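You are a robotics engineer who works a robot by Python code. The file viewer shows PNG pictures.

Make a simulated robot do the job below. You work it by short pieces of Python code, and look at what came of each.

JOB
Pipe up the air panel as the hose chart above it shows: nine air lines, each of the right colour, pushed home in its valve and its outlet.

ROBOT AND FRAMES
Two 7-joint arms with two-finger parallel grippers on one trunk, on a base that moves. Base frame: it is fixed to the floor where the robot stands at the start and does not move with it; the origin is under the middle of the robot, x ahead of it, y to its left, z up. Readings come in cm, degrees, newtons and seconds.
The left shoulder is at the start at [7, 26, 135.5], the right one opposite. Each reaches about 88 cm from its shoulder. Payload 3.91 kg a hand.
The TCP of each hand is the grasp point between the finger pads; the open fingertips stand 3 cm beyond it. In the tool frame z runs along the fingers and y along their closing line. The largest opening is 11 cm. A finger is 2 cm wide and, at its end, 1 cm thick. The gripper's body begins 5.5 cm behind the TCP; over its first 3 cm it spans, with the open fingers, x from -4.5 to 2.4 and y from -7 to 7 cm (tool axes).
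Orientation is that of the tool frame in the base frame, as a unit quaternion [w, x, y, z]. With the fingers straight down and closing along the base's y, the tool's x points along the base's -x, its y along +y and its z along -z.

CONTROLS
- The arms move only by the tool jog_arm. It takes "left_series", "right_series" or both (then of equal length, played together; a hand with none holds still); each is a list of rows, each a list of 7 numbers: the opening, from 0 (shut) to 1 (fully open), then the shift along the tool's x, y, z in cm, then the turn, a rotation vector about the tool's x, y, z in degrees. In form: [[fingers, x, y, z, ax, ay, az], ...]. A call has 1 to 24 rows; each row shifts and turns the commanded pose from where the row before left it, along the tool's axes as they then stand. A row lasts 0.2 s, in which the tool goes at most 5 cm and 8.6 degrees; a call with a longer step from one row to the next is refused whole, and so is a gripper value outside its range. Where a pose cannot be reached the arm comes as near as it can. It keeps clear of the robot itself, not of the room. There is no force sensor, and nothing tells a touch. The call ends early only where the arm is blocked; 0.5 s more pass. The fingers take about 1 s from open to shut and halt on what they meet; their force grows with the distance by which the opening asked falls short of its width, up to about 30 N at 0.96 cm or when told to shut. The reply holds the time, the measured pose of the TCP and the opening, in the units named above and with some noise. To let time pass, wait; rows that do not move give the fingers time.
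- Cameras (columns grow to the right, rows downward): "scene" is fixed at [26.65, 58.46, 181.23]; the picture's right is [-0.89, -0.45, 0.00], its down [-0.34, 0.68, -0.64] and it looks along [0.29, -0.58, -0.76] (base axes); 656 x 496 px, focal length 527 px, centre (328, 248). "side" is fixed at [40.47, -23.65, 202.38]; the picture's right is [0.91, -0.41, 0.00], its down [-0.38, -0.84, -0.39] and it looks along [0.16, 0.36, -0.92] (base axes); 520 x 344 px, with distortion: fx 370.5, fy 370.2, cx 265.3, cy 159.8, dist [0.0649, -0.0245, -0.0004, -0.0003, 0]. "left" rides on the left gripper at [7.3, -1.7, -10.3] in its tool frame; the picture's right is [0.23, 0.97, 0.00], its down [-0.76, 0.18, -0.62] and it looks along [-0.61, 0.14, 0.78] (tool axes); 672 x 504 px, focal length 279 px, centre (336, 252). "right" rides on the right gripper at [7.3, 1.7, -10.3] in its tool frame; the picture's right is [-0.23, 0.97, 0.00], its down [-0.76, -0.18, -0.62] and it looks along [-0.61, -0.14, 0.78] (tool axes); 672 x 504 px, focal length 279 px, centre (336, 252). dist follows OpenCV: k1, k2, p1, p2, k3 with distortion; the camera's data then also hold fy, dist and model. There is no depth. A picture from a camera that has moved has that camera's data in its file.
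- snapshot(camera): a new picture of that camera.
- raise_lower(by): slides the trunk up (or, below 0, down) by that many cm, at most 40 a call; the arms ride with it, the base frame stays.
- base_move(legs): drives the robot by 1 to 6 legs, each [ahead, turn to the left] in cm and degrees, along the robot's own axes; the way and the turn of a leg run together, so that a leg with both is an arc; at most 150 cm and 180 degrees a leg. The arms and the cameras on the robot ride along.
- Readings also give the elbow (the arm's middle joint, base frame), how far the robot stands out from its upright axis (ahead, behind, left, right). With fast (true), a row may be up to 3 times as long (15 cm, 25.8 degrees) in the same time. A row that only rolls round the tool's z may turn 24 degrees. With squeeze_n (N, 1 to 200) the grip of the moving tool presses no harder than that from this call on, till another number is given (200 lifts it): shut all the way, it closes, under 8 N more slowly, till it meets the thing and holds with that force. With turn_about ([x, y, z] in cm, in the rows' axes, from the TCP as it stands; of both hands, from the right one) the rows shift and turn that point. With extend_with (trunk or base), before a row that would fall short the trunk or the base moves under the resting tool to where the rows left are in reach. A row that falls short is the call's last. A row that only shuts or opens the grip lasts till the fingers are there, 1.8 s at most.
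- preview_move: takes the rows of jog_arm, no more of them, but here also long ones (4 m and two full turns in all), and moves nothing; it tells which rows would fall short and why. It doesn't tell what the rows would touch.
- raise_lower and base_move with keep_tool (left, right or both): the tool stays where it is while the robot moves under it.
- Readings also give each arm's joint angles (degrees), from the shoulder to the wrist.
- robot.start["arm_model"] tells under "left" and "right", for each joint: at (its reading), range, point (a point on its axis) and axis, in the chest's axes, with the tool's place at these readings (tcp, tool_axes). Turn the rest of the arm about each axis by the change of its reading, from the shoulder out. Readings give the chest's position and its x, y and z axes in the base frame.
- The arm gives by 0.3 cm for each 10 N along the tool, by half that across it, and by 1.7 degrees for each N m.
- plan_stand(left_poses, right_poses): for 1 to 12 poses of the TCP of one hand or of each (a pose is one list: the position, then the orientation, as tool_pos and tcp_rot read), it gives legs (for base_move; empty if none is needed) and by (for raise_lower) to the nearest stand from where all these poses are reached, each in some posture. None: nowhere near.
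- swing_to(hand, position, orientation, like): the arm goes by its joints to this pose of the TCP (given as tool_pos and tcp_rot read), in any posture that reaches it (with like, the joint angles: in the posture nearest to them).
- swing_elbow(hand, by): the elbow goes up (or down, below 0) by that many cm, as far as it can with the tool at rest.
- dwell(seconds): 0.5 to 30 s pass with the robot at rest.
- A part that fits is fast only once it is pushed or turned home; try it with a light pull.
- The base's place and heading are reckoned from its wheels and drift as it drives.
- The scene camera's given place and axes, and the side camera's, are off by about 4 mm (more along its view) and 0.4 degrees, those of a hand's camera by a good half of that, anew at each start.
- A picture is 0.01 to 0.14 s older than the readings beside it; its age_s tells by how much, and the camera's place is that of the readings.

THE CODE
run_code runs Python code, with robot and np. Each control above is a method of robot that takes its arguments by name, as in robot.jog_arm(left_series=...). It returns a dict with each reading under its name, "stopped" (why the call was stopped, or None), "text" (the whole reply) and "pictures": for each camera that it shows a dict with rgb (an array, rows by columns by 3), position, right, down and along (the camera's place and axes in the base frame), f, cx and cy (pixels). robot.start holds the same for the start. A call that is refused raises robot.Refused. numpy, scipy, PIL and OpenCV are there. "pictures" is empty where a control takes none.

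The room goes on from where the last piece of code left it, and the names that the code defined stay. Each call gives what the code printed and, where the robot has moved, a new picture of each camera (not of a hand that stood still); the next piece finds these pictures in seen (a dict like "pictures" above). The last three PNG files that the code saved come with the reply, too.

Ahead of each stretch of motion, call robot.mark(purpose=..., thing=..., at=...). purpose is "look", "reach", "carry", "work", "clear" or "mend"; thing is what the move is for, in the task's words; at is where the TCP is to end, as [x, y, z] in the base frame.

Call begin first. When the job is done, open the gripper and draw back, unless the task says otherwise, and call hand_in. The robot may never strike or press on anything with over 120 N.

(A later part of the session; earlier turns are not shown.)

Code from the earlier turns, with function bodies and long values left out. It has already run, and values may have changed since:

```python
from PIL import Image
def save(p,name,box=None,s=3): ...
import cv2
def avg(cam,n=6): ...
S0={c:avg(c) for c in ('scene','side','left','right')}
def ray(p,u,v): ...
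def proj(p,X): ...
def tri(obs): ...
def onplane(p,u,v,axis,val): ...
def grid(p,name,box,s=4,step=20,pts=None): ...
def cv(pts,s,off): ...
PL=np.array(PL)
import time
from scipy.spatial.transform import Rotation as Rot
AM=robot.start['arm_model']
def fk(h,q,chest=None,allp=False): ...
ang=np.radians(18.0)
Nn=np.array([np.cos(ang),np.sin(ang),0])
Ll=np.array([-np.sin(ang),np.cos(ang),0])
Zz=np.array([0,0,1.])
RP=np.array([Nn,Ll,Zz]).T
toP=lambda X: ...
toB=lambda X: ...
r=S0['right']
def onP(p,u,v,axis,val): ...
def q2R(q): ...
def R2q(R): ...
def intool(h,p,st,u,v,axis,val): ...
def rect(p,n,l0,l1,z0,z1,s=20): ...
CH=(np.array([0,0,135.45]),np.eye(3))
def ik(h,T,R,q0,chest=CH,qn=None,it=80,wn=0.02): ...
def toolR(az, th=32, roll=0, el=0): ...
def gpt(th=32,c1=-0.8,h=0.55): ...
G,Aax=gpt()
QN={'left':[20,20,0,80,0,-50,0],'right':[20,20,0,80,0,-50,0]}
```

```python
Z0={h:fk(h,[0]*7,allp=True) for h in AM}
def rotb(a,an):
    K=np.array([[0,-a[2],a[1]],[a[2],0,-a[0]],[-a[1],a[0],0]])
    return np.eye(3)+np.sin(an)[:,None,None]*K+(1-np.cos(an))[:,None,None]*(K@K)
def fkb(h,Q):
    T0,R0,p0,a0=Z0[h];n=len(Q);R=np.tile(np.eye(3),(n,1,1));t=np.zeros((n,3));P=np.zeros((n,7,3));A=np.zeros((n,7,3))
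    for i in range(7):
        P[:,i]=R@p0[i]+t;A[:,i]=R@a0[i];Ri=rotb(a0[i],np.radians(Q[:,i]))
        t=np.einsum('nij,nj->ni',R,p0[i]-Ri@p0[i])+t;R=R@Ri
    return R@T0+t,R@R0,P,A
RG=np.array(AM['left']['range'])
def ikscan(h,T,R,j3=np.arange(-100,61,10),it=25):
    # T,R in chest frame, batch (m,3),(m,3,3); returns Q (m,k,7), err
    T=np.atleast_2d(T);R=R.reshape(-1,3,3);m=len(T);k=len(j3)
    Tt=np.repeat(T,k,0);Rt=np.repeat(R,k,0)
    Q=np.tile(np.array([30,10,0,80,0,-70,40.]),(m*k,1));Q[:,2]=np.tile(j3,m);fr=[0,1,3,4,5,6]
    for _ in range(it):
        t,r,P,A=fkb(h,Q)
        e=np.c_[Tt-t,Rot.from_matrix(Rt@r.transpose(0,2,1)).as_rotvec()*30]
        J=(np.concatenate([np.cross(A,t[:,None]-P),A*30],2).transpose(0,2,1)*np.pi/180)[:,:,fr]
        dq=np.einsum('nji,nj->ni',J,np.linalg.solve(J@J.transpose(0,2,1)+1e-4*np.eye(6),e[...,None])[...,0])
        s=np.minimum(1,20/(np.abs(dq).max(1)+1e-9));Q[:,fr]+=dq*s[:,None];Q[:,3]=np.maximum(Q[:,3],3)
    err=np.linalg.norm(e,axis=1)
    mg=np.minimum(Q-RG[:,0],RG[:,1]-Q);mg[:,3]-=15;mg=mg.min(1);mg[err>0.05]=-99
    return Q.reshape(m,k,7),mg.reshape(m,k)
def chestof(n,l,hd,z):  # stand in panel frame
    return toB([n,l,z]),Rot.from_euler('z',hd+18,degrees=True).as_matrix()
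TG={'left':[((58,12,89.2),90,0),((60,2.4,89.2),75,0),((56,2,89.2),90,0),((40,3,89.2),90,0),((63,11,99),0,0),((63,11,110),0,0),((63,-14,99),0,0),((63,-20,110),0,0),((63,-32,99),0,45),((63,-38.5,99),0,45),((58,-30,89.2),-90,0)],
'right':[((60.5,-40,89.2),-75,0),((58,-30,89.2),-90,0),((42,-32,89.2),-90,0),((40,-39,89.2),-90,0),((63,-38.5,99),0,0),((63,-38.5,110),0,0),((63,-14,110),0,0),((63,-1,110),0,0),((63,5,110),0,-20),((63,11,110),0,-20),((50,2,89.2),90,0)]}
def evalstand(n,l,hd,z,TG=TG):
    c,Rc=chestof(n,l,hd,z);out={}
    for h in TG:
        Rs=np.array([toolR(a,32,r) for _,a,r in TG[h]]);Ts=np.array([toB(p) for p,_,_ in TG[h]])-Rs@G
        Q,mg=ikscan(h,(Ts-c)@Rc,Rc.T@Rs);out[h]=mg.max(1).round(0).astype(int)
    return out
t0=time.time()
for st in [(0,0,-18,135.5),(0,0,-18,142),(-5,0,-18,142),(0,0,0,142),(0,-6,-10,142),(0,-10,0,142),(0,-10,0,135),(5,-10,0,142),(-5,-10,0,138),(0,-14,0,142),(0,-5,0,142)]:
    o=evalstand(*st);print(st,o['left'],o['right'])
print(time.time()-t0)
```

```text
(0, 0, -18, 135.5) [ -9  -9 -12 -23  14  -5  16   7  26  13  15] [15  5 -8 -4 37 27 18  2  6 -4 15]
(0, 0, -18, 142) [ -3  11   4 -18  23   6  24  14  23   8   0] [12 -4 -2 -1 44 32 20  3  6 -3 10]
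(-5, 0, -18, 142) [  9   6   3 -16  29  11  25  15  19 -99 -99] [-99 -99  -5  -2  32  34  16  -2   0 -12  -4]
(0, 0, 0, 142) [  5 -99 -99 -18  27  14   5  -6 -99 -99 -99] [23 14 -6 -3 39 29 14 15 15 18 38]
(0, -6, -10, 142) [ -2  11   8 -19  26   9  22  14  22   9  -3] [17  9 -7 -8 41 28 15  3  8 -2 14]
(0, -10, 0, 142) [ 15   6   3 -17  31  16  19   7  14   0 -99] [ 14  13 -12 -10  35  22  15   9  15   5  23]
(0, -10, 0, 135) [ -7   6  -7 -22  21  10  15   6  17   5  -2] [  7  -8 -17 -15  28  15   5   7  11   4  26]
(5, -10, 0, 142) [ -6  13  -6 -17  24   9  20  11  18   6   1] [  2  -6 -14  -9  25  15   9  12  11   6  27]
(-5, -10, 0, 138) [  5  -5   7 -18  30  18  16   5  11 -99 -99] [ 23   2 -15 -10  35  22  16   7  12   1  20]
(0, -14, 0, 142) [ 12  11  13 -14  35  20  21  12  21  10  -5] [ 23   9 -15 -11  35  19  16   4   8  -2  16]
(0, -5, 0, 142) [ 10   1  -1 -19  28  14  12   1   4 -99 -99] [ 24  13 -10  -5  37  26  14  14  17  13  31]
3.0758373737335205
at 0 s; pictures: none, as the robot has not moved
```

```python
SW=np.arange(-40,181,10)
def swivel(h,P):
    S=P[:,1];E=P[:,3];W=P[:,5];d=W-S;d/=np.linalg.norm(d,axis=1)[:,None]
    dn=-Zz+d*d[:,2:3];dn/=np.linalg.norm(dn,axis=1)[:,None];o=np.cross(d,dn)*(1 if h=='left' else -1)
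    return np.degrees(np.arctan2(((E-S)*o).sum(1),((E-S)*dn).sum(1)))
rng=np.random.default_rng(0)
def iksols(h,T,R,n=300,it=30,Q0=None):
    Q=rng.uniform(RG[:,0],RG[:,1],(n,7)) if Q0 is None else np.array(Q0,float)
    for _ in range(it):
        t,r,P,A=fkb(h,Q)
        e=np.c_[T-t,Rot.from_matrix(R@r.transpose(0,2,1)).as_rotvec()*30]
        J=(np.concatenate([np.cross(A,t[:,None]-P),A*30],2).transpose(0,2,1)*np.pi/180)
        dq=np.einsum('nji,nj->ni',J,np.linalg.solve(J@J.transpose(0,2,1)+1e-4*np.eye(6),e[...,None])[...,0])
        s=np.minimum(1,30/(np.abs(dq).max(1)+1e-9));Q+=dq*s[:,None];Q[:,6]=(Q[:,6]+180)%360-180;Q[:,:6]=np.clip(Q[:,:6],RG[:6,0],RG[:6,1])
    ok=np.linalg.norm(e,axis=1)<0.05;Q=Q[ok]
    mg=np.minimum(Q-RG[:,0],RG[:,1]-Q);mg=mg.min(1) if len(Q) else np.zeros(0)
    return Q,mg,swivel(h,P[ok]),P[ok]
def table(st,TG,th=32):
    c,Rc=chestof(*st);print('stand',st);print(' '*38+''.join('%4d'%s for s in SW))
    for h in TG:
        for p,a,r in TG[h]:
            R=toolR(a,th,r);T=toB(p)-R@gpt(th)[0]
            Q,mg,sw,P=iksols(h,(T-c)@Rc,Rc.T@R,n=500)
            row=''
            for s in SW:
                m=mg[np.abs(sw-s)<=5];row+='%4d'%m.max() if len(m) and m.max()>=0 else '   .'
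            print(('%s %s %d %d'%(h[0],p,a,r)).ljust(38)+row)
table((0,0,-18,142),TG);table((0,0,-18,130),TG);table((0,-10,0,135),TG)
```

```text
.   .   .   .   .   .   0  14   .   .   .   .   .   .   .   .   .   .   3   6   3   1   .
l (63, -32, 99) 0 45                     .   .   .   4   7  11  14  17  19  21  22  22  22  19  12   1   .   8   5   .   .   .   .
l (63, -38.5, 99) 0 45                   .   .   .   .   .   1   3   5   6   7   8   8   8   8   7   4   .   2   1   .   .   .   .
l (58, -30, 89.2) -90 0                  .   .   0   .   1   2   2   2   .   2   2   2   2   2   .   .   .   .   .   5   4   4   3
r (60.5, -40, 89.2) -75 0                9  10  11  11  13  14  16  18  19  19  19  19  18  17  15  13  12  10   9   8   7   5   4
r (58, -30, 89.2) -90 0                  3   .   .   3   4   .   4   .   5   5   5   .   4   4   4   4   4   4   .   .   .   .   .
r (42, -32, 89.2) -90 0                  .   .   .   .   .   .   2   5   5   3   .   .   .   .   .   .   .   .   6   9   0   .   .
r (40, -39, 89.2) -90 0                  .   .   .   .   .   .   3   8   8   7   2   .   .   .   .   .   .   4  10   9   0   .   .
r (63, -38.5, 99) 0 0                    3   7  11  16  21  25  28  33  33  30  30  31  34  38  42  44  35  25  14   2   .   .   .
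r (63, -38.5, 110) 0 0                   1   7  12  15  17   8   .   .   2   4   8  12  17  22  28  35  37  25  11   4   .   .   .
r (63, -14, 110) 0 0                     .   .   .   .   5   8   8   9   3   1   .   5   9  13  17  20  20  18  12   5   .   .   .
r (63, -1, 110) 0 0                      .   .   .   .   .   .   0   0   1   1   2   2   2   2   2   2   0   .   .   .   .   .   .
r (63, 5, 110) 0 -20                     .   .   .   .   .   .   .   1   2   4   5   6   6   6   6   5   4   1   .   .   .   .   .
r (63, 11, 110) 0 -20                    .   .   .   .   .   .   .   .   .   .   .   .   .   .   .   .   .   .   .   .   .   .   .
r (50, 2, 89.2) 90 0                     .   .   .   .   .   1   2   4   5   5   6   7   8   9  10   9   9   7   2   .   .   .   .
stand (0, 0, -18, 130)
                                       -40 -30 -20 -10   0  10  20  30  40  50  60  70  80  90 100 110 120 130 140 150 160 170 180
l (58, 12, 89.2) 90 0                    .   .   .   .   .   .   .   .   .   .   .   .   .   .   .   .   .   .   0   7   5   .   .
l (60, 2.4, 89.2) 75 0                   .   .   .   .   .   .   .   .   .   .   .   .   .   .   .   .   .   .   .   4   7   0   .
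l (56, 2, 89.2) 90 0                     .   .   .   .   .   .   .   .   .   .   .   .   .   .   .   .   .   .   .   0   6   0   .
l (40, 3, 89.2) 90 0                     .   .   .   .   .   .   .   .   .   .   .   .   .   .   .   .   .   0  11  10   5   .   .
l (63, 11, 99) 0 0                       .   .   2   3   4   4   4   4   3   1   .   .   .   .   .   .   .   1   3   0   .   .   .
l (63, 11, 110) 0 0                      .   .   .   .   .   .   .   .   .   .   .   .   .   .   .   .   2   3   4   3   .   .   .
l (63, -14, 99) 0 0                      .   .   .   .   .   5   8   9   7   0   .   .   .   .   .   .   1   5  10  13   9   0   .
l (63, -20, 110) 0 0                     .   .   .   .   .   .   1   1   .   .   .   .   .   .   .   .   .   .   2   7   8   4   .
l (63, -32, 99) 0 45                     .   .   .   1   6  10  15  18  21  24  25  26  20  11   1   .   6  15  12   6   .   .   .
l (63, -38.5, 99) 0 45                   .   .   .   .   0   3   7   9  12  13  14  15  15  15   5   .   4   8   6   3   .   .   .
l (58, -30, 89.2) -90 0                  .   .   .   0   3   6   8  10  11  13  14  16  17  18  18  18  18  17  12   0   .   .   .
r (60.5, -40, 89.2) -75 0                3   .   7  11  13  17  20  20  20  24  23  17  14   .   5   .   .   .   .   2  11   9   .
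r (58, -30, 89.2) -90 0                  .   .   1   .   5   7   9   8  10  11   9   4   1   .   .   .   .   .   .   .   .   .   .
r (42, -32, 89.2) -90 0                  .   .   .   .   .   .   .   .   .   .   .   .   .   .   .   .   .   .   4  10   4   .   .
r (40, -39, 89.2) -90 0                  .   .   .   .   .   .   .   .   .   .   .   .   .   .   .   .   .   .   4   9   0   .   .
r (63, -38.5, 99) 0 0                    .   1  12  14  16   3   .   .   .   3   7  11  16  21  27  34  36  27  15   3   .   .   .
r (63, -38.5, 110) 0 0                   .   .   7   8   8   4   .   .   .   .   .   .   2   8  16  24  31  31  18   6   .   .   .
r (63, -14, 110) 0 0                     .   .   .   .   0   7   7   1   .   .   .   .   .   .   4  11  17  15  10   3   .   .   .
r (63, -1, 110) 0 0                      .   .   .   .   .   .   .   .   .   .   .   .   .   .   1   1   1   0   0   .   .   .   .
r (63, 5, 110) 0 -20                     .   .   .   .   .   .   .   .   .   .   0   3   4   5   5   5   5   3   .   .   .   .   .
r (63, 11, 110) 0 -20                    .   .   .   .   .   .   .   .   .   .   .   .   .   .   .   .   .   .   .   .   .   .   .
r (50, 2, 89.2) 90 0                     .   .   .   .   .   .   .   .   .   0   5  11  15  16  16  16  14  12   9   1   .   .   .
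stand (0, -10, 0, 135)
                                       -40 -30 -20 -10   0  10  20  30  40  50  60  70  80  90 100 110 120 130 140 150 160 170 180
l (58, 12, 89.2) 90 0                    .   .   .   .   .   .   .   0   .   .   .   .   .   .   .   .   .   .   .   3   7   0   .
l (60, 2.4, 89.2) 75 0                   .   .   .   .   .   5   8   6   5   .   .   .   .   .   .   .   .   .   .   .   2   3   .
l (56, 2, 89.2) 90 0                     .   .   .   .   .   .   .   .   .   .   .   .   .   .   .   .   .   .   .   .   .   0   .
l (40, 3, 89.2) 90 0                     .   .   .   .   .   .   .   .   .   .   .   .   .   .   .   .   .   .   7   6   2   .   .
l (63, 11, 99) 0 0                       .   .   .  15  19  19  18   .   .   .   .   .   3  11  18  20  17  12   7   2   .   .   .
l (63, 11, 110) 0 0                      .   .   0   2   3   2   1   0   .   .   .   .   .   .   4  10   9   6   2   .   .   .   .
l (63, -14, 99) 0 0                      .   .   .   .   3   8  15  14  12   .   0   0   3   6   9  10   4   .   .   .   2   .   .
l (63, -20, 110) 0 0                     .   .   .   .   .   .   5   5   .   .   .   .   .   .   .   2   4   1   .   .   .   .   .
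l (63, -32, 99) 0 45                     .   .   .   .   1   4   8  11  13  15  16  17  17  16  13   2   .   3   4   0   .   .   .
l (63, -38.5, 99) 0 45                   .   .   .   .   .   .   .   1   3   4   5   5   5   4   4   2   .   .   .   .   .   .   .
l (58, -30, 89.2) -90 0                  .   .   .   .   .   .   .   .   .   .   .   .   .   .   .   .   .   .   0   .   .   .   .
r (60.5, -40, 89.2) -75 0                .   .   .   .   .   .   .   9   9   .   .   .   .   .   .   .   .   3   9  12   6   .   .
r (58, -30, 89.2) -90 0                  .   .   .   .   .   .   .   0   .   .   .   .   .   .   .   .   .   .   .   1   6   2   .
r (42, -32, 89.2) -90 0                  .   .   .   .   .   .   .   .   .   .   .   .   .   .   .   .   .   .   6   9   2   .   .
r (40, -39, 89.2) -90 0                  .   .   .   .   .   .   .   .   .   .   .   .   .   .   .   .   .   .   4   8   0   .   .
r (63, -38.5, 99) 0 0                    .   .  13  19  19  18   0   .   .   .   .   3  10  17  24  29  28  20  10   .   .   .   .
r (63, -38.5, 110) 0 0                   .   .   1   2   2   2   1   .   .   .   .   .   .   1  10  19  19  15   6   .   .   .   .
r (63, -14, 110) 0 0                     .   .   .   .   3   5   5   4   1   .   .   .   .   .   .   0   .   .   .   2   4   0   .
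r (63, -1, 110) 0 0                      .   .   .   .   .   .   7   7   .   .   .   .   .   .   .   2   3   .   .   .   0   .   .
r (63, 5, 110) 0 -20                     .   .   .   .   .   0   2   3   5   4   6   7  11  12   8   2   .   .   6   4   1   .   .
r (63, 11, 110) 0 -20                    .   .   .   .   .   .   .   .   0   1   2   2   3   3   3   3   1   .   .   .   .   .   .
r (50, 2, 89.2) 90 0                     .   .   .   .   0   0   .   3   8  13  17  23  25  26  25  24  22  17   6   .   .   .   .
at 0 s; pictures: none, as the robot has not moved
```

```python
def iksw(h,T,R,sw,Q0=None,it=20):
    n=len(T);sg=1 if h=='left' else -1
    if Q0 is None:
        s=np.clip(sw,-30,130);Q=np.c_[35+0.35*s,np.clip(0.5*s,-15,45),-0.9*s,np.full(n,70.),np.zeros(n),np.full(n,-30.),np.full(n,30.)]
    else: Q=np.array(Q0,float).copy()
    for k in range(it):
        t,r,P,A=fkb(h,Q)
        S=P[:,1];E=P[:,3];W=P[:,5];d=W-S;L=np.linalg.norm(d,axis=1);d=d/L[:,None]
        tv=np.cross(d,E-S)*sg;rr=np.linalg.norm(tv,axis=1);tv/=rr[:,None]
        ds=np.radians((sw-swivel(h,P)+180)%360-180)*rr
        JE=np.cross(A,E[:,None]-P);JE[:,3:]=0;JW=np.cross(A,W[:,None]-P);JW[:,5:]=0
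        lam=((E-S)*d).sum(1)/L
        Js=np.einsum('nij,nj->ni',JE-lam[:,None,None]*JW,tv)
        e=np.c_[T-t,Rot.from_matrix(R@r.transpose(0,2,1)).as_rotvec()*30,ds]
        J=np.concatenate([np.cross(A,t[:,None]-P),A*30,Js[...,None]],2).transpose(0,2,1)*np.pi/180
        dq=np.einsum('nji,nj->ni',J,np.linalg.solve(J@J.transpose(0,2,1)+2e-4*np.eye(7),e[...,None])[...,0])
        s=np.minimum(1,25/(np.abs(dq).max(1)+1e-9));Q+=dq*s[:,None];Q[:,6]=(Q[:,6]+180)%360-180;Q[:,3]=np.maximum(Q[:,3],8);Q[:,4]=np.clip(Q[:,4],-89,89)
    err=np.linalg.norm(e,axis=1)
    mg=np.minimum(Q-RG[:,0],RG[:,1]-Q);mg[:,3]-=15;mg=mg.min(1);mg[err>0.1]=-99
    return Q,mg,P
def cabd(Pp):  # distance of points (panel frame) from the cabinet
    return np.hypot(np.maximum(39.5-Pp[...,0],0),np.maximum(Pp[...,1]+48,0))
def armclear(Pb):
    Pp=toP(Pb);s=np.linspace(0,1,8)[:,None,None]
    f=Pp[None,:,3]*(1-s)+Pp[None,:,4]*s
    return np.minimum((cabd(f)-np.linspace(8,6,8)[:,None]).min(0),cabd(Pp[:,5])-7)
SW2=np.arange(-30,131,10)
def tab2(h,st,tg,th,show=False):
    c,Rc=chestof(*st);Rs=np.array([toolR(a,th,r) for _,a,r in tg]);Ts=np.array([toB(p) for p,_,_ in tg])-Rs@gpt(th)[0]
    k=len(SW2);Q,mg,P=iksw(h,np.repeat((Ts-c)@Rc,k,0),np.repeat(Rc.T@Rs,k,0),np.tile(SW2,len(tg)).astype(float))
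    cl=armclear(P@Rc.T+c).reshape(-1,k);mg=mg.reshape(-1,k)
    if show:
        print(h,st,th);print(' '*28+''.join('%4d'%s for s in SW2))
        for t,m,cc in zip(tg,mg,cl): print(('%s %d %d'%t).ljust(28)+''.join(('%3d'%x+('*' if y<1.5 else ' ')) if x>=0 else '  . ' for x,y in zip(m,cc)))
    return np.where(cl>1.5,mg,-99)
TR=[((58,12,89.2),85,0),((60,2.4,89.2),75,0),((48,12,89.2),90,0),((40,3,89.2),90,0),((60.5,-40,89.2),-75,0),((55,-40,89.2),-90,0),((57,-24,89.2),-90,0),((49,-30,89.2),-90,0),((42,-32,89.2),-90,0),((40,-39,89.2),-90,0),
((63,11,99),0,0),((63,11,110),0,0),((63,-14,99),0,0),((63,-14,110),0,0),((63,-38.5,99),0,0),((63,-38.5,110),0,0),((52,-14,105),0,0)]
res=[];t0=time.time()
for th in (35,45):
 for n in (-12,-5,2):
  for l in (0,8,16):
   for hd in (-10,5,20):
    for z in (133,142):
        m=tab2('right',(n,l,hd,z),TR,th).max(1);res.append((np.sort(m)[:4].mean(),th,n,l,hd,z,m.round().astype(int)))
print(time.time()-t0)
for r in sorted(res,key=lambda r:-r[0])[:14]: print(round(r[0],1),*r[1:])
```

```text
17.11754822731018
13.8 45 -12 16 20 142 [33 34 51 39 19 27 25 19  6 20 44 28 38 28 49 51 11]
13.5 35 -12 16 20 142 [35 36 49 34 17 29 28 22  6 17 40 20 43 33 43 41 14]
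6.9 35 -5 16 5 142 [33 38 46 33 28 34 28  6  2  8 34 20 40 30 50 25 11]
5.9 45 -5 16 5 142 [33 37 52 37 28 32 23  2  2 12 41 28 35 25 55 29  8]
4.9 35 2 16 -10 142 [25 36 37 33 31 34 25  4  1  6 23  9 40 28 34 21 10]
4.1 45 2 16 -10 142 [28 38 40 37 31 32 23 -1  0 10 28 19 34 24 34 21  7]
3.8 35 -12 16 5 133 [26 25 43 33 15 28 22 -1 -1  3 27 17 36 31 38 30 19]
3.7 35 -12 8 20 142 [29 37 48 35 31 33 25  2 -1  1 40 22 41 26 41 22 12]
3.4 35 -5 16 -10 133 [19 26 33 33 19 28 21 -2 -2  2 17 16 35 30 40 34 18]
1.6 35 2 8 -10 142 [14 28 26 35 35 26 19 -1 -4  4 12  7 35 21 29 18 10]
1.6 45 -12 8 20 142 [29 36 55 38 30 30 21 -4 -4  5 46 29 36 26 40 29  9]
-3.2 35 -5 16 5 133 [44 46 37 20 34 18 -5 -4 -5  1 11  8 32 24 28 33  3]
-3.7 35 2 8 5 142 [39 51 41 24 33  6  0 -4 -7  6 26 13 25 12 23 11 -3]
-5.1 35 -5 0 5 142 [  6  29  29  39  34  21  19  -3 -16  -7  14  12  38  19  25  18  13]
at 0 s; pictures: none, as the robot has not moved
```

```python
tab2('right',(-10,16,15,141),TR,35,True);
tab2('right',(-8,20,5,141),TR,35,True);
TL=[((58,12,89.2),85,0),((60,2.4,89.2),75,0),((48,12,89.2),90,0),((46,3,89.2),90,0),((40,3,89.2),90,0)]+TR[4:]
tab2('left',(-8,-46,-10,141),TL,35,True);
# floor map from the scene and side cameras
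def floor(p,s=5):
    Nn_,Lq=np.meshgrid(np.arange(90,-110,-1/s),np.arange(110,-110,-1/s),indexing='ij')
    X=toB(np.stack([Nn_,Lq,0*Lq],-1));uv=proj(p,X).astype(np.float32)
    im=cv2.remap(p['rgb'],uv[...,0],uv[...,1],cv2.INTER_LINEAR).copy()
    for n in range(-100,90,20): cv2.line(im,(0,int((90-n)*s)),(im.shape[1],int((90-n)*s)),(255,0,255),1);cv2.putText(im,str(n),(2,int((90-n)*s)-2),0,.4,(255,0,255))
    for l in range(-100,110,20): cv2.line(im,(int((110-l)*s),0),(int((110-l)*s),im.shape[0]),(255,0,255),1);cv2.putText(im,str(l),(int((110-l)*s)+2,12),0,.4,(255,0,255))
    return im
Image.fromarray(floor(S0['scene'])).save('a.png');Image.fromarray(floor(S0['side'])).save('b.png')
grid(S0['scene'],'c.png',(400,0,656,496),2.5)
```

```text
right (-10, 16, 15, 141) 35
                             -30 -20 -10   0  10  20  30  40  50  60  70  80  90 100 110 120 130
(58, 12, 89.2) 85 0          15  19  22  22  19  17  15  14  14  14  15  18  23  28  33  37  20 
(60, 2.4, 89.2) 75 0         21  25  25  20  17  15  14  13  13  14  16  19  26  32  36  39  23 
(48, 12, 89.2) 90 0           .   .   .   .   .   .   .   0   6  12  18  26  34  43  44  29  14 
(40, 3, 89.2) 90 0            .   .   .   .   .   .   .   .   .   5  14  23  32  32  31  30  15 
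(60.5, -40, 89.2) -75 0       8  10  13  15  18  20  22  23  23  21  18  16  13  11   8   6   4 
(55, -40, 89.2) -90 0        13  16  18  21  24  28  31  33  33  29  25  22  19  14   9   4   0 
(57, -24, 89.2) -90 0        12  13  15  18  23  28  23  21  23   .   .   .   .   .   .   .   3 
(49, -30, 89.2) -90 0         0   .   .   .   .   .   .  14   .   .   .   .   .   .   .   1   6 
(42, -32, 89.2) -90 0         .   .   .   .   .   .   .   .   .   .   .   .   .   .   .   .   3 
(40, -39, 89.2) -90 0         7   2   .   .   .   .   .   .   .   .   .   .   .   .   .   .   9 
(63, 11, 99) 0 0              5  10  15  20  26  31  36  39  32  26  24  23  24  26  21  14   7 
(63, 11, 110) 0 0             .   .   .   .   .  18   .   .   .   .   .   .   1   7  11   6   1 
(63, -14, 99) 0 0            18  21  26  31  37  30  26  24  24  26  28  32  36  40  40  33  16 
(63, -14, 110) 0 0            .  14  18   .   .   .   .   .   .   .   2   8  15  22  30  25   8 
(63, -38.5, 99) 0 0          38  39  42  40  33  29* 27* 26* 27* 28* 30* 34* 38  43  45  46  27 
(63, -38.5, 110) 0 0         23  23  15*  7*  3*  2*  3*  5*  7* 11* 15* 20* 26* 32  40  19   . 
(52, -14, 105) 0 0           10  10  10   .   .   .   .   .   .   .   .   3  12  11  11  10   5 
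right (-8, 20, 5, 141) 35
                             -30 -20 -10   0  10  20  30  40  50  60  70  80  90 100 110 120 130
(58, 12, 89.2) 85 0          12  15  18  16  13  10   7   5   3   1   .   .   .   .   .  24  22 
(60, 2.4, 89.2) 75 0         18  21  20  17  13  11   8   6   4   2   0   .   .   .   .  26  24 
(48, 12, 89.2) 90 0           .   .   .   .   .   .   .   0   4   9  16  23  31  40  42  28  14 
(40, 3, 89.2) 90 0            .   .   .   .   .   .   .   .   .   3  11  20  29  37  36  30  14 
(60.5, -40, 89.2) -75 0       .   .   .   .   .   .   .   .   .   .   .   .   .   .   .   .   . 
(55, -40, 89.2) -90 0         2   4   7  10  13  16  18  20  19  17  14  11   8   5   3   1   . 
(57, -24, 89.2) -90 0         6   8  11  14  18  23  27  27  28  23  18  15  11   8   6   4   1 
(49, -30, 89.2) -90 0         5   4   3   4   6  11  22  21  22   .   .   .   .   3   4   6   9 
(42, -32, 89.2) -90 0         2   .   .   .   .   .   .   .   .   .   .   .   .   .   .   1   6 
(40, -39, 89.2) -90 0        10   6   4   2   1   3   9  25  24   .   .   .   .   3   6   9  13 
(63, 11, 99) 0 0              1   6  11  16  22  27  31  34  36  31  28  27  28  30  27  20  13 
(63, 11, 110) 0 0             .   .   .   .   .   .   .   .   .   .   .   1   6  11  16  12   6 
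(63, -14, 99) 0 0            15  19  23  29  35  35  31  28  28  29  31  34  37  42  47  32  17 
(63, -14, 110) 0 0            .   .  20   .   .   .   .   .   .   2   7  13  19  25  32  28  13 
(63, -38.5, 99) 0 0          37  37  35  33  30  28  27  25* 25* 25* 25* 26  28  30  32  34  29 
(63, -38.5, 110) 0 0         27  27  31  25  19* 15* 13* 13* 13* 15* 17* 21* 25  31  38  32  12 
(52, -14, 105) 0 0            8  13  15   .   .   .   .   .   .   .   1   9  17  17  16  16   8 
left (-8, -46, -10, 141) 35
                             -30 -20 -10   0  10  20  30  40  50  60  70  80  90 100 110 120 130
(58, 12, 89.2) 85 0           6   8  11  13  16  19  22  23  23  20  17  14  11   9   6   4   2 
(60, 2.4, 89.2) 75 0         19  20  22  25  28  31  34  36  35  33  29  26  22  15   9   3   . 
(48, 12, 89.2) 90 0          13  12  12  14  17  23  31  27  28  31   .   6   .   .   .   5  11 
(46, 3, 89.2) 90 0            0   .   .   .   .   .   .   .   .   .   .   .   .   .   .   1   5 
(40, 3, 89.2) 90 0            .   .   .   .   .   .   .   .   .   .   .   .   .   .   .   .   1 
(60.5, -40, 89.2) -75 0      12  16  20  23  22  20  18  17  17  17  19  22  25  29  33  34  18 
(55, -40, 89.2) -90 0        12  16  14  10   8   7   6   6   7   9  12  17  24  33  41  34  18 
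(57, -24, 89.2) -90 0        16  19  18  14  11   8   5   3   1   .   .   .   .   .   .  19  33 
(49, -30, 89.2) -90 0         .   .   .   .   .   .   .   .   .   2   9  16  25  34  45  35  19 
(42, -32, 89.2) -90 0         .   .   .   .   .   .   .   .   .   5  13  22  31  36  35  30  14 
(40, -39, 89.2) -90 0         .   .   .   .   .   .   .   .   4  12  20  29  33  32  31  23   9 
(63, 11, 99) 0 0             38  39  42  40  35  31  28  27  27  28  30  33  38  40  42  43  27 
(63, 11, 110) 0 0            24  24  21  11   7   5   5   7   9  12  15  20  26  32  40  25   2 
(63, -14, 99) 0 0            16  19  24  30  36  30  26  24  25  26  29  32  36  41  41  32  16 
(63, -14, 110) 0 0            .  15  18   .   .   .   .   .   .   .   3   9  16  23  31  26  10 
(63, -38.5, 99) 0 0           3*  8* 13* 19* 24  30  34  37  31  26  24  23  25  27  22  15   8 
(63, -38.5, 110) 0 0          .   .   .   .  17  18   .   .   .   .   .   .   1   7  12   7   2 
(52, -14, 105) 0 0            8  10  10   .   .   .   .   .   .   .   .   4  12  12  11  11   6
at 0 s; pictures: a.png, b.png, c.png
```

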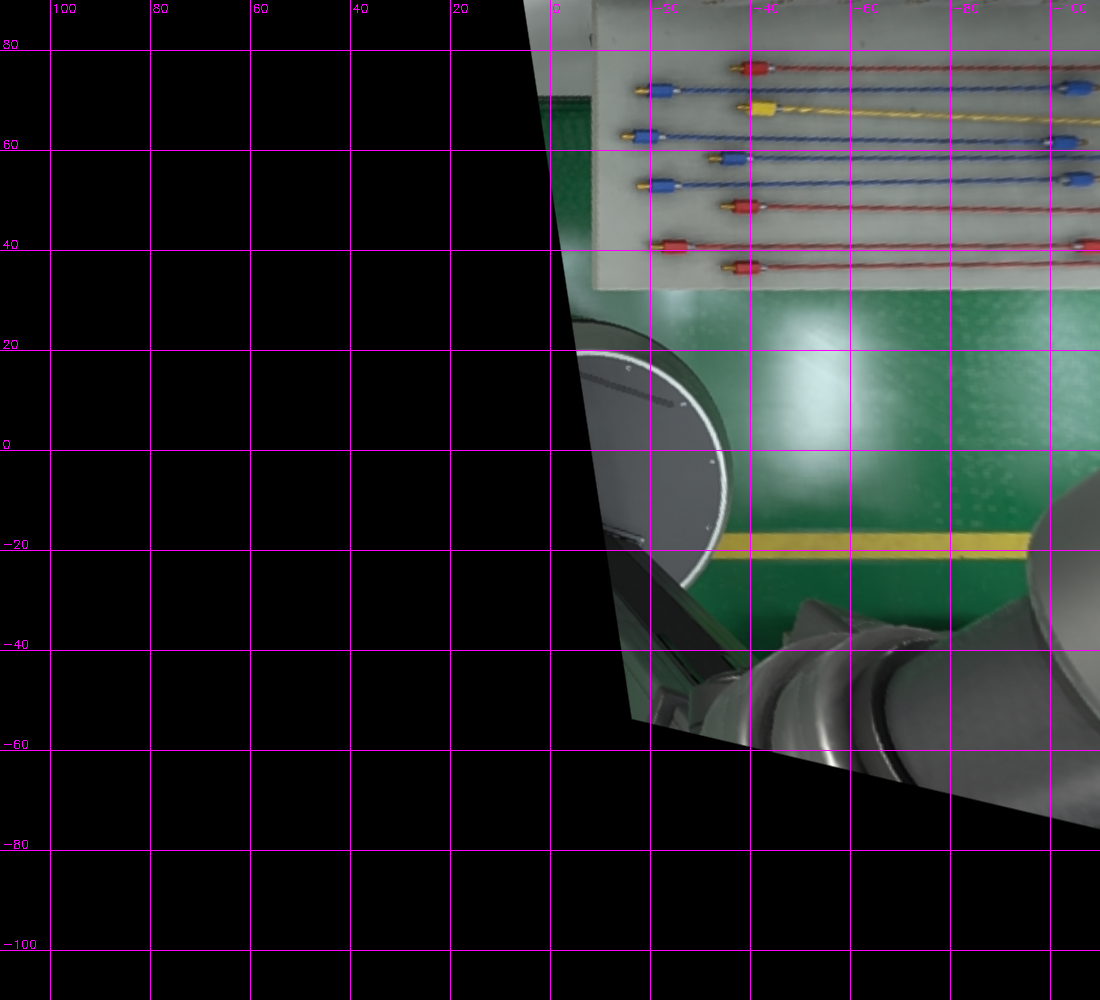

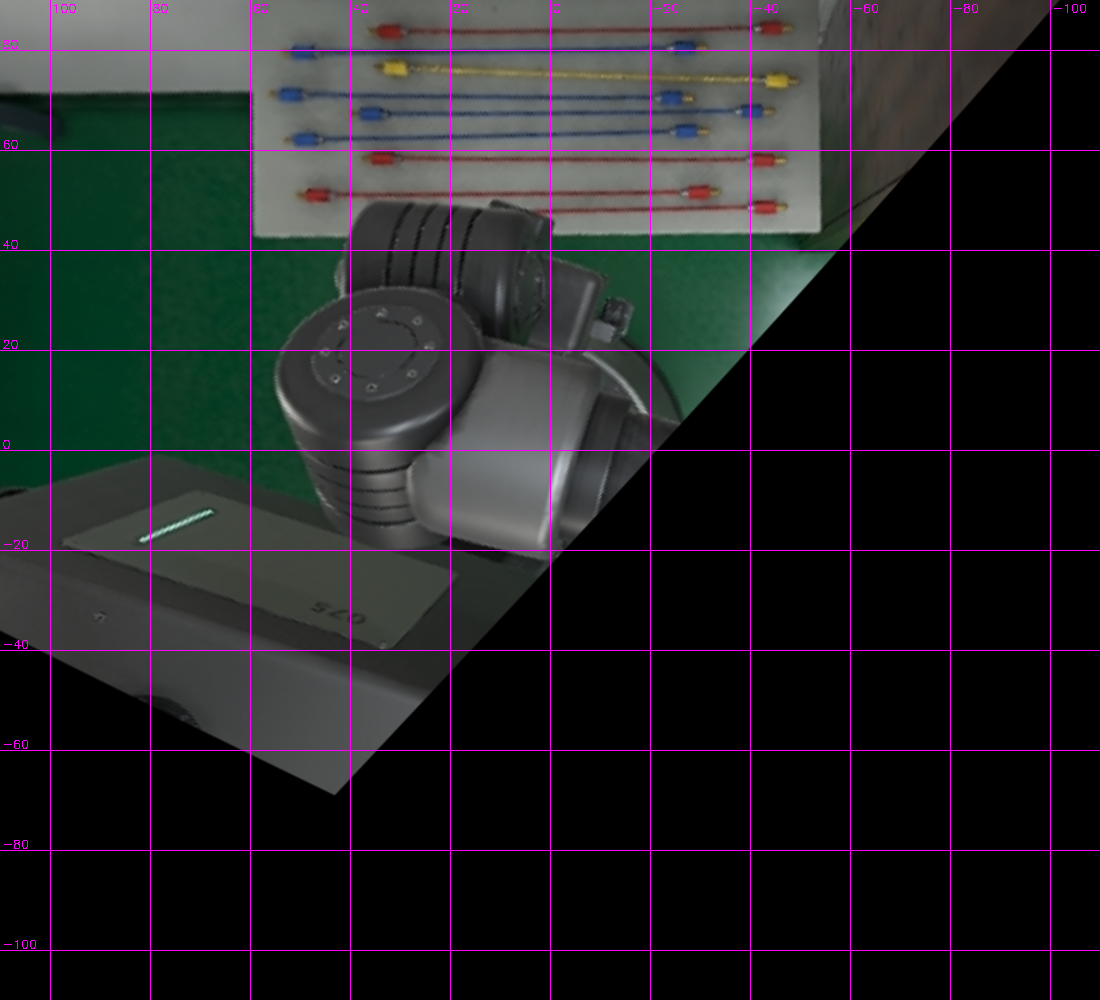

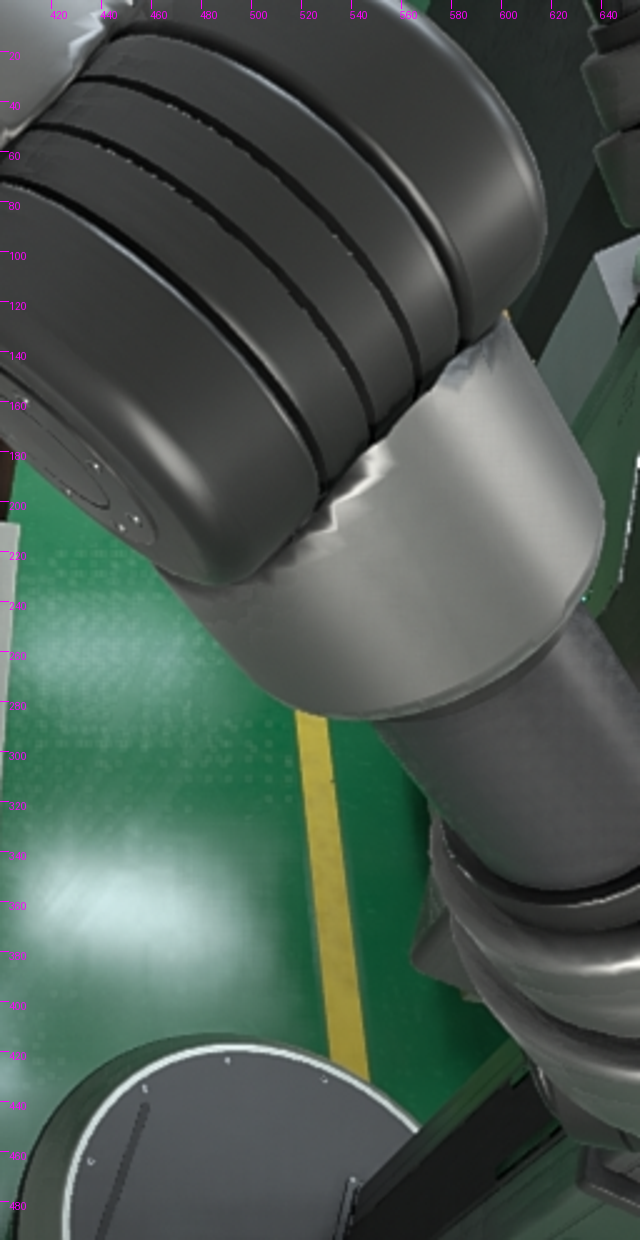

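```python
SW2=np.arange(100,161,10)
res=[];t0=time.time()
for th in (32,):
 for n in (-18,-10,-2):
  for l in (5,15,25):
   for hd in (-18,0,18,35):
    for z in (122,132,142):
        m=tab2('right',(n,l,hd,z),TR,th).max(1);res.append((np.sort(m)[:4].mean(),th,n,l,hd,z,m.round().astype(int)))
print(time.time()-t0)
for r in sorted(res,key=lambda r:-r[0])[:12]: print(round(r[0],1),*r[1:])
SW2=np.arange(-40,51,10)
res2=[]
for th in (40,):
 for n in (-22,-15,-8):
  for l in (5,15,25):
   for hd in (-18,0,18,35):
    for z in (134,142):
        m=tab2('right',(n,l,hd,z),TR,th).max(1);res2.append((np.sort(m)[:4].mean(),th,n,l,hd,z,m.round().astype(int)))
print()
for r in sorted(res2,key=lambda r:-r[0])[:10]: print(round(r[0],1),*r[1:])
```

```text
9.39487600326538
11.7 32 -10 15 18 142 [38 42 46 31 12 12 18 19 17 22 24 10 41 28 47 37 12]
10.8 32 -10 25 18 132 [37 41 32 20 11 18 14 13 13 15 18  8 35 24 31 21 11]
9.1 32 -2 25 0 142 [39 39 41 32 -1 10 18 19 19 19 26 13 43 32 33 36 15]
7.6 32 -2 25 0 132 [39 39 32 17 20  8 13 10 10 16 14  5 33 25 37 26  8]
5.8 32 -2 15 0 142 [34 41 44 30 19 15 13 13 10 15 23  9 40 26 21 -7 11]
5.5 32 -10 15 0 132 [19 27 41 32  2  8  5 11  8 10 23 17 35 26 37 32 18]
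5.3 32 -2 25 18 142 [49 48 31 22 26 15 22 22  7 13 18 -2 29 20 47 14  3]
4.4 32 -10 15 18 132 [41 42 34 16 15 18 10  6  5 10 11  3 29 18 38 20  4]
3.9 32 -2 25 0 122 [35 34 23  7  8  9  9  5  5  1  5  6 25 23 27 20  5]
3.7 32 -2 15 -18 132 [ 6 18 23 33  1  7  4 11  9  9  5  5 35 28 37 32 18]
3.2 32 -18 15 18 132 [20 28 40 32 -4  4  5 13  8 12 26 17 34 28 30 28 20]
1.7 32 -2 15 -18 122 [12 23 25 24  8  4 -5  7 10  7  5  3 28 27 33 29 14]

5.2 40 -8 15 18 142 [19 24 10  1 36 36 21  7 10 19 39 20 34 21 41 20  4]
4.5 40 -15 5 35 142 [29 30 14  6 38 32 21  2  4 13 39 22 34 22 41 20  6]
2.0 40 -15 5 18 142 [-6 19 18 11 14 25 13 15 -2  5 34 32 48 30 44 32 15]
-0.5 40 -8 5 18 142 [23 21 19 13 38 23 15 -4 -3  6 37  1 32 20 35 20  4]
-17.8 40 -15 15 35 142 [ 26  26   4 -99  22  31  29  21  15  24  38  22  38  22  43  27   8]
-19.1 40 -8 25 18 142 [ 19  22  -1 -99  14  25  32  29  22  37  34  21  34  20  37  31  10]
-20.1 40 -15 15 18 142 [ 16  20  13   0 -99  10  17  24   9  24  45  31  48  31  39  37  17]
-20.7 40 -8 15 0 142 [  7  14  12   4 -99  12  12  22   5  20  28  24  46  25  40  36  16]
-24.5 40 -22 5 35 142 [ -3  14  24   5 -99  12   8  23   4  11  48  35  50  31  45  36   0]
-25.7 40 -22 15 35 134 [ 22  23  -5 -99   3  21  25  12   2   9  37  19  38  -1  36  33  14]
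at 0 s; pictures: none, as the robot has not moved
```

```python
SW2=np.arange(80,161,10)
TR2=TR+[((55,-30,100),-45,0),((55,0,100),45,0),((55,-35,96),-90,0),((55,11,110),0,0),((55,11,99),0,0),((55,-38.5,110),0,0)]
for st in [(-8,20,12,140),(-5,20,5,140)]:
    tab2('right',st,TR2,33,True);
c,Rc=chestof(-8,20,12,140)
for sw in (110,130):
  Rs=np.array([toolR(a,33,r) for _,a,r in TR2]);Ts=np.array([toB(p) for p,_,_ in TR2])-Rs@gpt(33)[0]
  Q,mg,P_=iksw('right',(Ts-c)@Rc,Rc.T@Rs,np.full(len(Ts),float(sw)))
  for t,q,m,p in zip(TR2,Q,mg,P_): print(sw,t,q.round(0),int(m),toP(Rc@p[3]+c).round(0))
```

```text
right (-8, 20, 12, 140) 33
                              80  90 100 110 120 130 140 150 160
(58, 12, 89.2) 85 0          17  23  32  40  36  20   5   .   . 
(60, 2.4, 89.2) 75 0         17  23  32  40  40  23   7   .   . 
(48, 12, 89.2) 90 0          22  31  40  44  29  14   1   .   . 
(40, 3, 89.2) 90 0           18  27  29  28  27  16   0   .   . 
(60.5, -40, 89.2) -75 0      14  11   9   7   5   3   1   .   . 
(55, -40, 89.2) -90 0        21  19  16  13   8   4   .   .   . 
(57, -24, 89.2) -90 0         0   .   .   .   4   9  10  13  17 
(49, -30, 89.2) -90 0         .   .   .   0   4   8  13  17   3 
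(42, -32, 89.2) -90 0         .   .   .   .   0   6  13  14   0 
(40, -39, 89.2) -90 0         .   .   .   .   9  14  19  16   0 
(63, 11, 99) 0 0             17  19  23  21  14   8   1   .   . 
(63, 11, 110) 0 0             .   .   4  11   6   2   .   .   . 
(63, -14, 99) 0 0            27  32  37  40  32  15   1   .   . 
(63, -14, 110) 0 0            6  13  21  29  24   7   .   .   . 
(63, -38.5, 99) 0 0          29* 33  37  39  41  28   7   .   . 
(63, -38.5, 110) 0 0         16* 21  28  35  23   .   .   .   . 
(52, -14, 105) 0 0            1  11  11  11  10   1   .   .   . 
(55, -30, 100) -45 0          3   7  12   8   2   .   .   .   . 
(55, 0, 100) 45 0            23  28  27  26  24   7   .   .   . 
(55, -35, 96) -90 0           .   .   .   0   4   7  11  16   4 
(55, 11, 110) 0 0             .   .   .   .   .   .   2   4   . 
(55, 11, 99) 0 0              .   3   7   2   .   .   .   1   . 
(55, -38.5, 110) 0 0         13* 21  29  18   .   .   .   .   . 
right (-5, 20, 5, 140) 33
                              80  90 100 110 120 130 140 150 160
(58, 12, 89.2) 85 0          18  24  33  40  33  18   3   .   . 
(60, 2.4, 89.2) 75 0         18  25  33  40  36  20   5   .   . 
(48, 12, 89.2) 90 0          23  31  41  40  26  12   0   .   . 
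(40, 3, 89.2) 90 0           19  29  29  28  27  12   .   .   . 
(60.5, -40, 89.2) -75 0      16  14  11   9   7   5   4   2   1 
(55, -40, 89.2) -90 0        23  20  14   9   4   .   .   .   6 
(57, -24, 89.2) -90 0         .   .   .   1   6   8   9  12  15 
(49, -30, 89.2) -90 0         .   .   .   .   3   7  12  14   2 
(42, -32, 89.2) -90 0         .   .   .   .   .   5  12  11   . 
(40, -39, 89.2) -90 0         .   .   .   2   7  12  18  13   . 
(63, 11, 99) 0 0             17  19  22  20  14   7   1   .   . 
(63, 11, 110) 0 0             .   .   4  10   6   1   .   .   . 
(63, -14, 99) 0 0            26  31  36  40  31  16   2   .   . 
(63, -14, 110) 0 0            5  12  20  28  27  12   .   .   . 
(63, -38.5, 99) 0 0          29* 33  39  42  44  24   6   .   . 
(63, -38.5, 110) 0 0         16* 22  28  36  26   5   .   .   . 
(52, -14, 105) 0 0            .   9  11  10  10   7   .   .   . 
(55, -30, 100) -45 0          0   5  10   5   0   .   .   .   . 
(55, 0, 100) 45 0            23  27  27  26  24   9   .   .   . 
(55, -35, 96) -90 0           .   .   .   0   3   6  10  16   3 
(55, 11, 110) 0 0             .   .   .   .   .   0   3   6   . 
(55, 11, 99) 0 0              .   2   5   1   .   .   .   2   . 
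(55, -38.5, 110) 0 0         13* 21* 29  38   1   .   .   .   . 
110 ((58, 12, 89.2), 85, 0) [ 65.  31. -94.  57. -41.  16.  44.] 40 [ 38. -14. 125.]
110 ((60, 2.4, 89.2), 75, 0) [ 62.  40. -89.  57. -41.  16.  44.] 40 [ 36. -20. 125.]
110 ((48, 12, 89.2), 90, 0) [  65.   41. -102.   85.  -33.    5.   51.] 44 [ 36. -20. 126.]
110 ((40, 3, 89.2), 90, 0) [ 53.  57. -92. 100. -35.  -1.  43.] 28 [ 29. -30. 126.]
110 ((60.5, -40, 89.2), -75, 0) [ 52.  42. -50.  24. -42. -45. 130.] 7 [ 33. -22. 123.]
110 ((55, -40, 89.2), -90, 0) [ 50.  46. -52.  32. -57. -50. 158.] 13 [ 32. -24. 123.]
110 ((57, -24, 89.2), -90, 0) [  57.   34.  -63.   36.  -75.  -54. -173.] 0 [ 36. -16. 123.]
110 ((49, -30, 89.2), -90, 0) [  50.   49.  -69.   63.  -83.  -48. -154.] 0 [ 31. -26. 124.]
110 ((42, -32, 89.2), -90, 0) [  55.   47. -124.   65.   89. -153.   43.] -99 [ 31. -25. 123.]
110 ((40, -39, 89.2), -90, 0) [  53.   52. -122.   60.   89. -157.   42.] -99 [ 30. -27. 124.]
110 ((63, 11, 99), 0, 0) [  78.   27. -101.   82.  -57.  -38.  151.] 21 [ 41. -11. 132.]
110 ((63, 11, 110), 0, 0) [ 89.  28. -97.  90. -72. -32. 161.] 11 [ 41. -12. 139.]
110 ((63, -14, 99), 0, 0) [ 72.  59. -95.  88. -41. -28. 121.] 40 [ 31. -30. 133.]
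110 ((63, -14, 110), 0, 0) [  92.   62. -103.   96.  -55.  -24.  132.] 29 [ 31. -31. 140.]
110 ((63, -38.5, 99), 0, 0) [ 54.  69. -70.  56. -39.  -0.  86.] 39 [ 25. -35. 131.]
110 ((63, -38.5, 110), 0, 0) [ 84.  76. -93.  67. -48.   0.  94.] 35 [ 24. -37. 138.]
110 ((52, -14, 105), 0, 0) [ 78.  71. -97. 118. -54. -38. 138.] 11 [ 26. -35. 137.]
110 ((55, -30, 100), -45, 0) [ 63.  68. -80.  91. -66. -42. 164.] 8 [ 26. -34. 133.]
110 ((55, 0, 100), 45, 0) [  76.   58. -102.  103.  -34.  -15.   91.] 26 [ 32. -30. 134.]
110 ((55, -35, 96), -90, 0) [  60.   49.  -66.   49.  -82.  -47. -172.] 0 [ 33. -25. 128.]
110 ((55, 11, 110), 0, 0) [  89.   29.  -97.  109.  -85.  -36. -177.] -5 [ 41. -12. 139.]
110 ((55, 11, 99), 0, 0) [  77.   28. -102.  100.  -68.  -47.  169.] 2 [ 40. -12. 132.]
110 ((55, -38.5, 110), 0, 0) [ 116.   88. -128.   87.  -45.   -5.  100.] 18 [ 16. -40. 140.]
130 ((58, 12, 89.2), 85, 0) [  76.   29. -126.   62.  -16.   23.   66.] 20 [ 40. -13. 130.]
130 ((60, 2.4, 89.2), 75, 0) [  74.   38. -123.   62.  -16.   23.   66.] 23 [ 38. -19. 130.]
130 ((48, 12, 89.2), 90, 0) [  79.   35. -132.   86.  -11.    9.   65.] 14 [ 39. -17. 132.]
130 ((40, 3, 89.2), 90, 0) [  76.   52. -131.  102.  -13.    2.   53.] 16 [ 34. -27. 132.]
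130 ((60.5, -40, 89.2), -75, 0) [ 55.  41. -60.  20. -45. -39. 136.] 3 [ 34. -21. 124.]
130 ((55, -40, 89.2), -90, 0) [ 56.  45. -71.  29. -60. -38. 168.] 4 [ 33. -23. 125.]
130 ((57, -24, 89.2), -90, 0) [  63.   33.  -86.   36.  -75.  -36. -163.] 9 [ 37. -15. 125.]
130 ((49, -30, 89.2), -90, 0) [  65.   49. -100.   67.  -75.  -32. -144.] 8 [ 33. -25. 128.]
130 ((42, -32, 89.2), -90, 0) [  61.   58.  -99.   83.  -77.  -37. -136.] 6 [ 30. -30. 129.]
130 ((40, -39, 89.2), -90, 0) [  52.   67.  -89.   81.  -70.  -39. -150.] 14 [ 25. -34. 129.]
130 ((63, 11, 99), 0, 0) [  89.   22. -124.   84.  -47.  -29.  163.] 8 [ 42.  -8. 138.]
130 ((63, 11, 110), 0, 0) [ 102.   24. -122.   93.  -57.  -23.  170.] 2 [ 41.  -9. 146.]
130 ((63, -14, 99), 0, 0) [  93.   53. -131.   90.  -28.  -22.  134.] 15 [ 34. -27. 139.]
130 ((63, -14, 110), 0, 0) [ 113.   54. -140.   98.  -38.  -17.  141.] 7 [ 33. -28. 147.]
130 ((63, -38.5, 99), 0, 0) [  80.   69. -118.   60.  -22.    7.  105.] 28 [ 27. -34. 136.]
130 ((63, -38.5, 110), 0, 0) [ 116.   70. -147.   70.  -29.    9.  110.] 0 [ 25. -35. 144.]
130 ((52, -14, 105), 0, 0) [ 112.   63. -146.  118.  -35.  -35.  143.] 1 [ 29. -32. 145.]
130 ((55, -30, 100), -45, 0) [  92.   64. -126.   93.  -54.  -33.  175.] -2 [ 30. -32. 139.]
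130 ((55, 0, 100), 45, 0) [  98.   51. -139.  103.  -14.  -12.  101.] 7 [ 35. -26. 141.]
130 ((55, -35, 96), -90, 0) [  72.   49.  -97.   52.  -76.  -29. -162.] 7 [ 35. -25. 131.]
130 ((55, 11, 110), 0, 0) [ 104.   24. -121.  111.  -66.  -30. -173.] 0 [ 41.  -9. 147.]
130 ((55, 11, 99), 0, 0) [  90.   22. -125.  101.  -55.  -39.  179.] -6 [ 42.  -8. 139.]
130 ((55, -38.5, 110), 0, 0) [ 153.   76. -186.   89.  -25.    2.  112.] -39 [ 18. -39. 147.]
at 0 s; pictures: none, as the robot has not moved
```

```python
XR=[((58,12,89.2),85,0),((60,2.4,89.2),75,0),((53,13.5,89.2),90,0),((40,3,89.2),90,0),((63,11,99),0,-15),((55,11,99),0,-15),((63,-7.5,99),0,0),((63,-7.5,110),0,0),((63,-26,110),0,0),((63,-38.5,110),0,0),((56,-38.5,110),0,0)]
XL=[((60.5,-40,89.2),-75,0),((55,-41,89.2),-90,0),((57,-24,89.2),-90,0),((40,-39,89.2),-90,0),((63,-38.5,99),0,20),((55,-38.5,99),0,20),((63,-14,99),0,0),((63,-14,110),0,0),((63,11,110),0,0),((56,11,110),0,0)]
SW2=np.arange(60,151,15)
res=[];t0=time.time()
for th in (40,):
 for n in (0,5,10,15):
  for l in (-18,-12,-6,0):
   for hd in (-18,-10,-3,5):
    for z in (126,134,142):
        a=tab2('right',(n,l,hd,z),XR,th).max(1);b=tab2('left',(n,l,hd,z),XL,th).max(1)
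        res.append((np.sort(np.maximum(np.r_[a,b],-25))[:5].mean(),th,n,l,hd,z,a.round().astype(int),b.round().astype(int)))
print(time.time()-t0)
for r in sorted(res,key=lambda r:-r[0])[:12]: print(round(r[0],1),*r[1:])
print('at l=0')
for r in sorted([r for r in res if r[3]==0],key=lambda r:-np.sort(r[6])[:3].mean())[:5]: print('R',*r[1:])
for r in sorted([r for r in res if r[3]==0],key=lambda r:-np.sort(r[7])[:3].mean())[:5]: print('L',*r[1:])
```

```text
27.36643624305725
-9.6 40 0 0 -18 126 [ -4  13   1  28  -4  -2  14  12  16 -99  13] [  2   3  37  14   0   0  14  15   1 -13]
-12.1 40 10 -18 5 142 [  4  23   5  21  -1  -1   6   4   5 -99 -99] [ 6  6 31 18  6  7  9 10  4 -9]
-13.2 40 0 -6 -10 126 [  1  18   4  26  -3  -3   7   3  -2 -99 -99] [ 2  4 34 14  0 -1 13 11  0 -9]
-14.2 40 5 0 -18 126 [  6  20   7  21  -2  -4   5  -1   3 -99  -7] [  9   9  38  12   0  -5  11  12  -9 -25]
-15.2 40 5 0 -18 134 [  2  17   5  30   2   1  15   2   4 -99 -99] [  3   3  36  12   1   0   9  12  -7 -19]
-16.7 40 5 -18 5 134 [  5  24   6  24  -1  -2   6   6 -99 -99 -99] [ 5  5 31 17  4 -3  9 11 10 -5]
-16.8 40 10 -12 5 142 [ 17  33  17  28  10   7   9   5  -1 -99 -99] [-14 -11  23   8  -5  -2   4   6  -4 -10]
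-16.9 40 0 -12 -3 126 [  2  20   4  24  -4  -5   3   0 -99 -99 -99] [ 3  4 32 15  1 -1  9  6  2 -4]
-16.9 40 0 -18 5 126 [  3  23   5  24  -4  -6   5   5 -99 -99 -99] [ 1  2 29 15  0  0  2 -1 17  4]
-17.0 40 15 -18 5 142 [  9  24   8  23   0  -3  13  -1  -4 -99 -99] [ 11  10  35  18   7   6  21   4  -6 -99]
-17.2 40 15 -6 -3 142 [ 20  35  19  21  11  -6  19   3  -7 -99 -99] [ -4  -5  27   5  -6  -6  14  -1 -10 -20]
-17.4 40 5 0 -10 126 [ 18  32  18  12   6   1   5   3  -1 -99 -99] [ -9  -8  27   3 -11 -11   5   8  -1 -15]
at l=0
R 40 0 0 -18 126 [ -4  13   1  28  -4  -2  14  12  16 -99  13] [  2   3  37  14   0   0  14  15   1 -13]
R 40 0 0 -10 126 [ 12  26  14  22   6   2   8   2   4 -99 -13] [-99 -99  24   4 -20 -10   6   7   7  -5]
R 40 5 0 -18 126 [  6  20   7  21  -2  -4   5  -1   3 -99  -7] [  9   9  38  12   0  -5  11  12  -9 -25]
R 40 0 0 -10 134 [  7  23  10  31   8   9  18   4   2 -99 -99] [-99 -99  21   2 -99 -11   4   7   6  -3]
R 40 5 0 -18 134 [  2  17   5  30   2   1  15   2   4 -99 -99] [  3   3  36  12   1   0   9  12  -7 -19]
L 40 0 0 -18 126 [ -4  13   1  28  -4  -2  14  12  16 -99  13] [  2   3  37  14   0   0  14  15   1 -13]
L 40 5 0 -18 134 [  2  17   5  30   2   1  15   2   4 -99 -99] [  3   3  36  12   1   0   9  12  -7 -19]
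L 40 10 0 -18 142 [  4  20   7  33   6   8  24   2 -99 -99 -99] [ -3  -2  34  10  -1  -1  12   6 -10 -19]
L 40 5 0 -10 126 [ 18  32  18  12   6   1   5   3  -1 -99 -99] [ -9  -8  27   3 -11 -11   5   8  -1 -15]
L 40 5 0 -18 126 [  6  20   7  21  -2  -4   5  -1   3 -99  -7] [  9   9  38  12   0  -5  11  12  -9 -25]
at 0 s; pictures: none, as the robot has not moved
```

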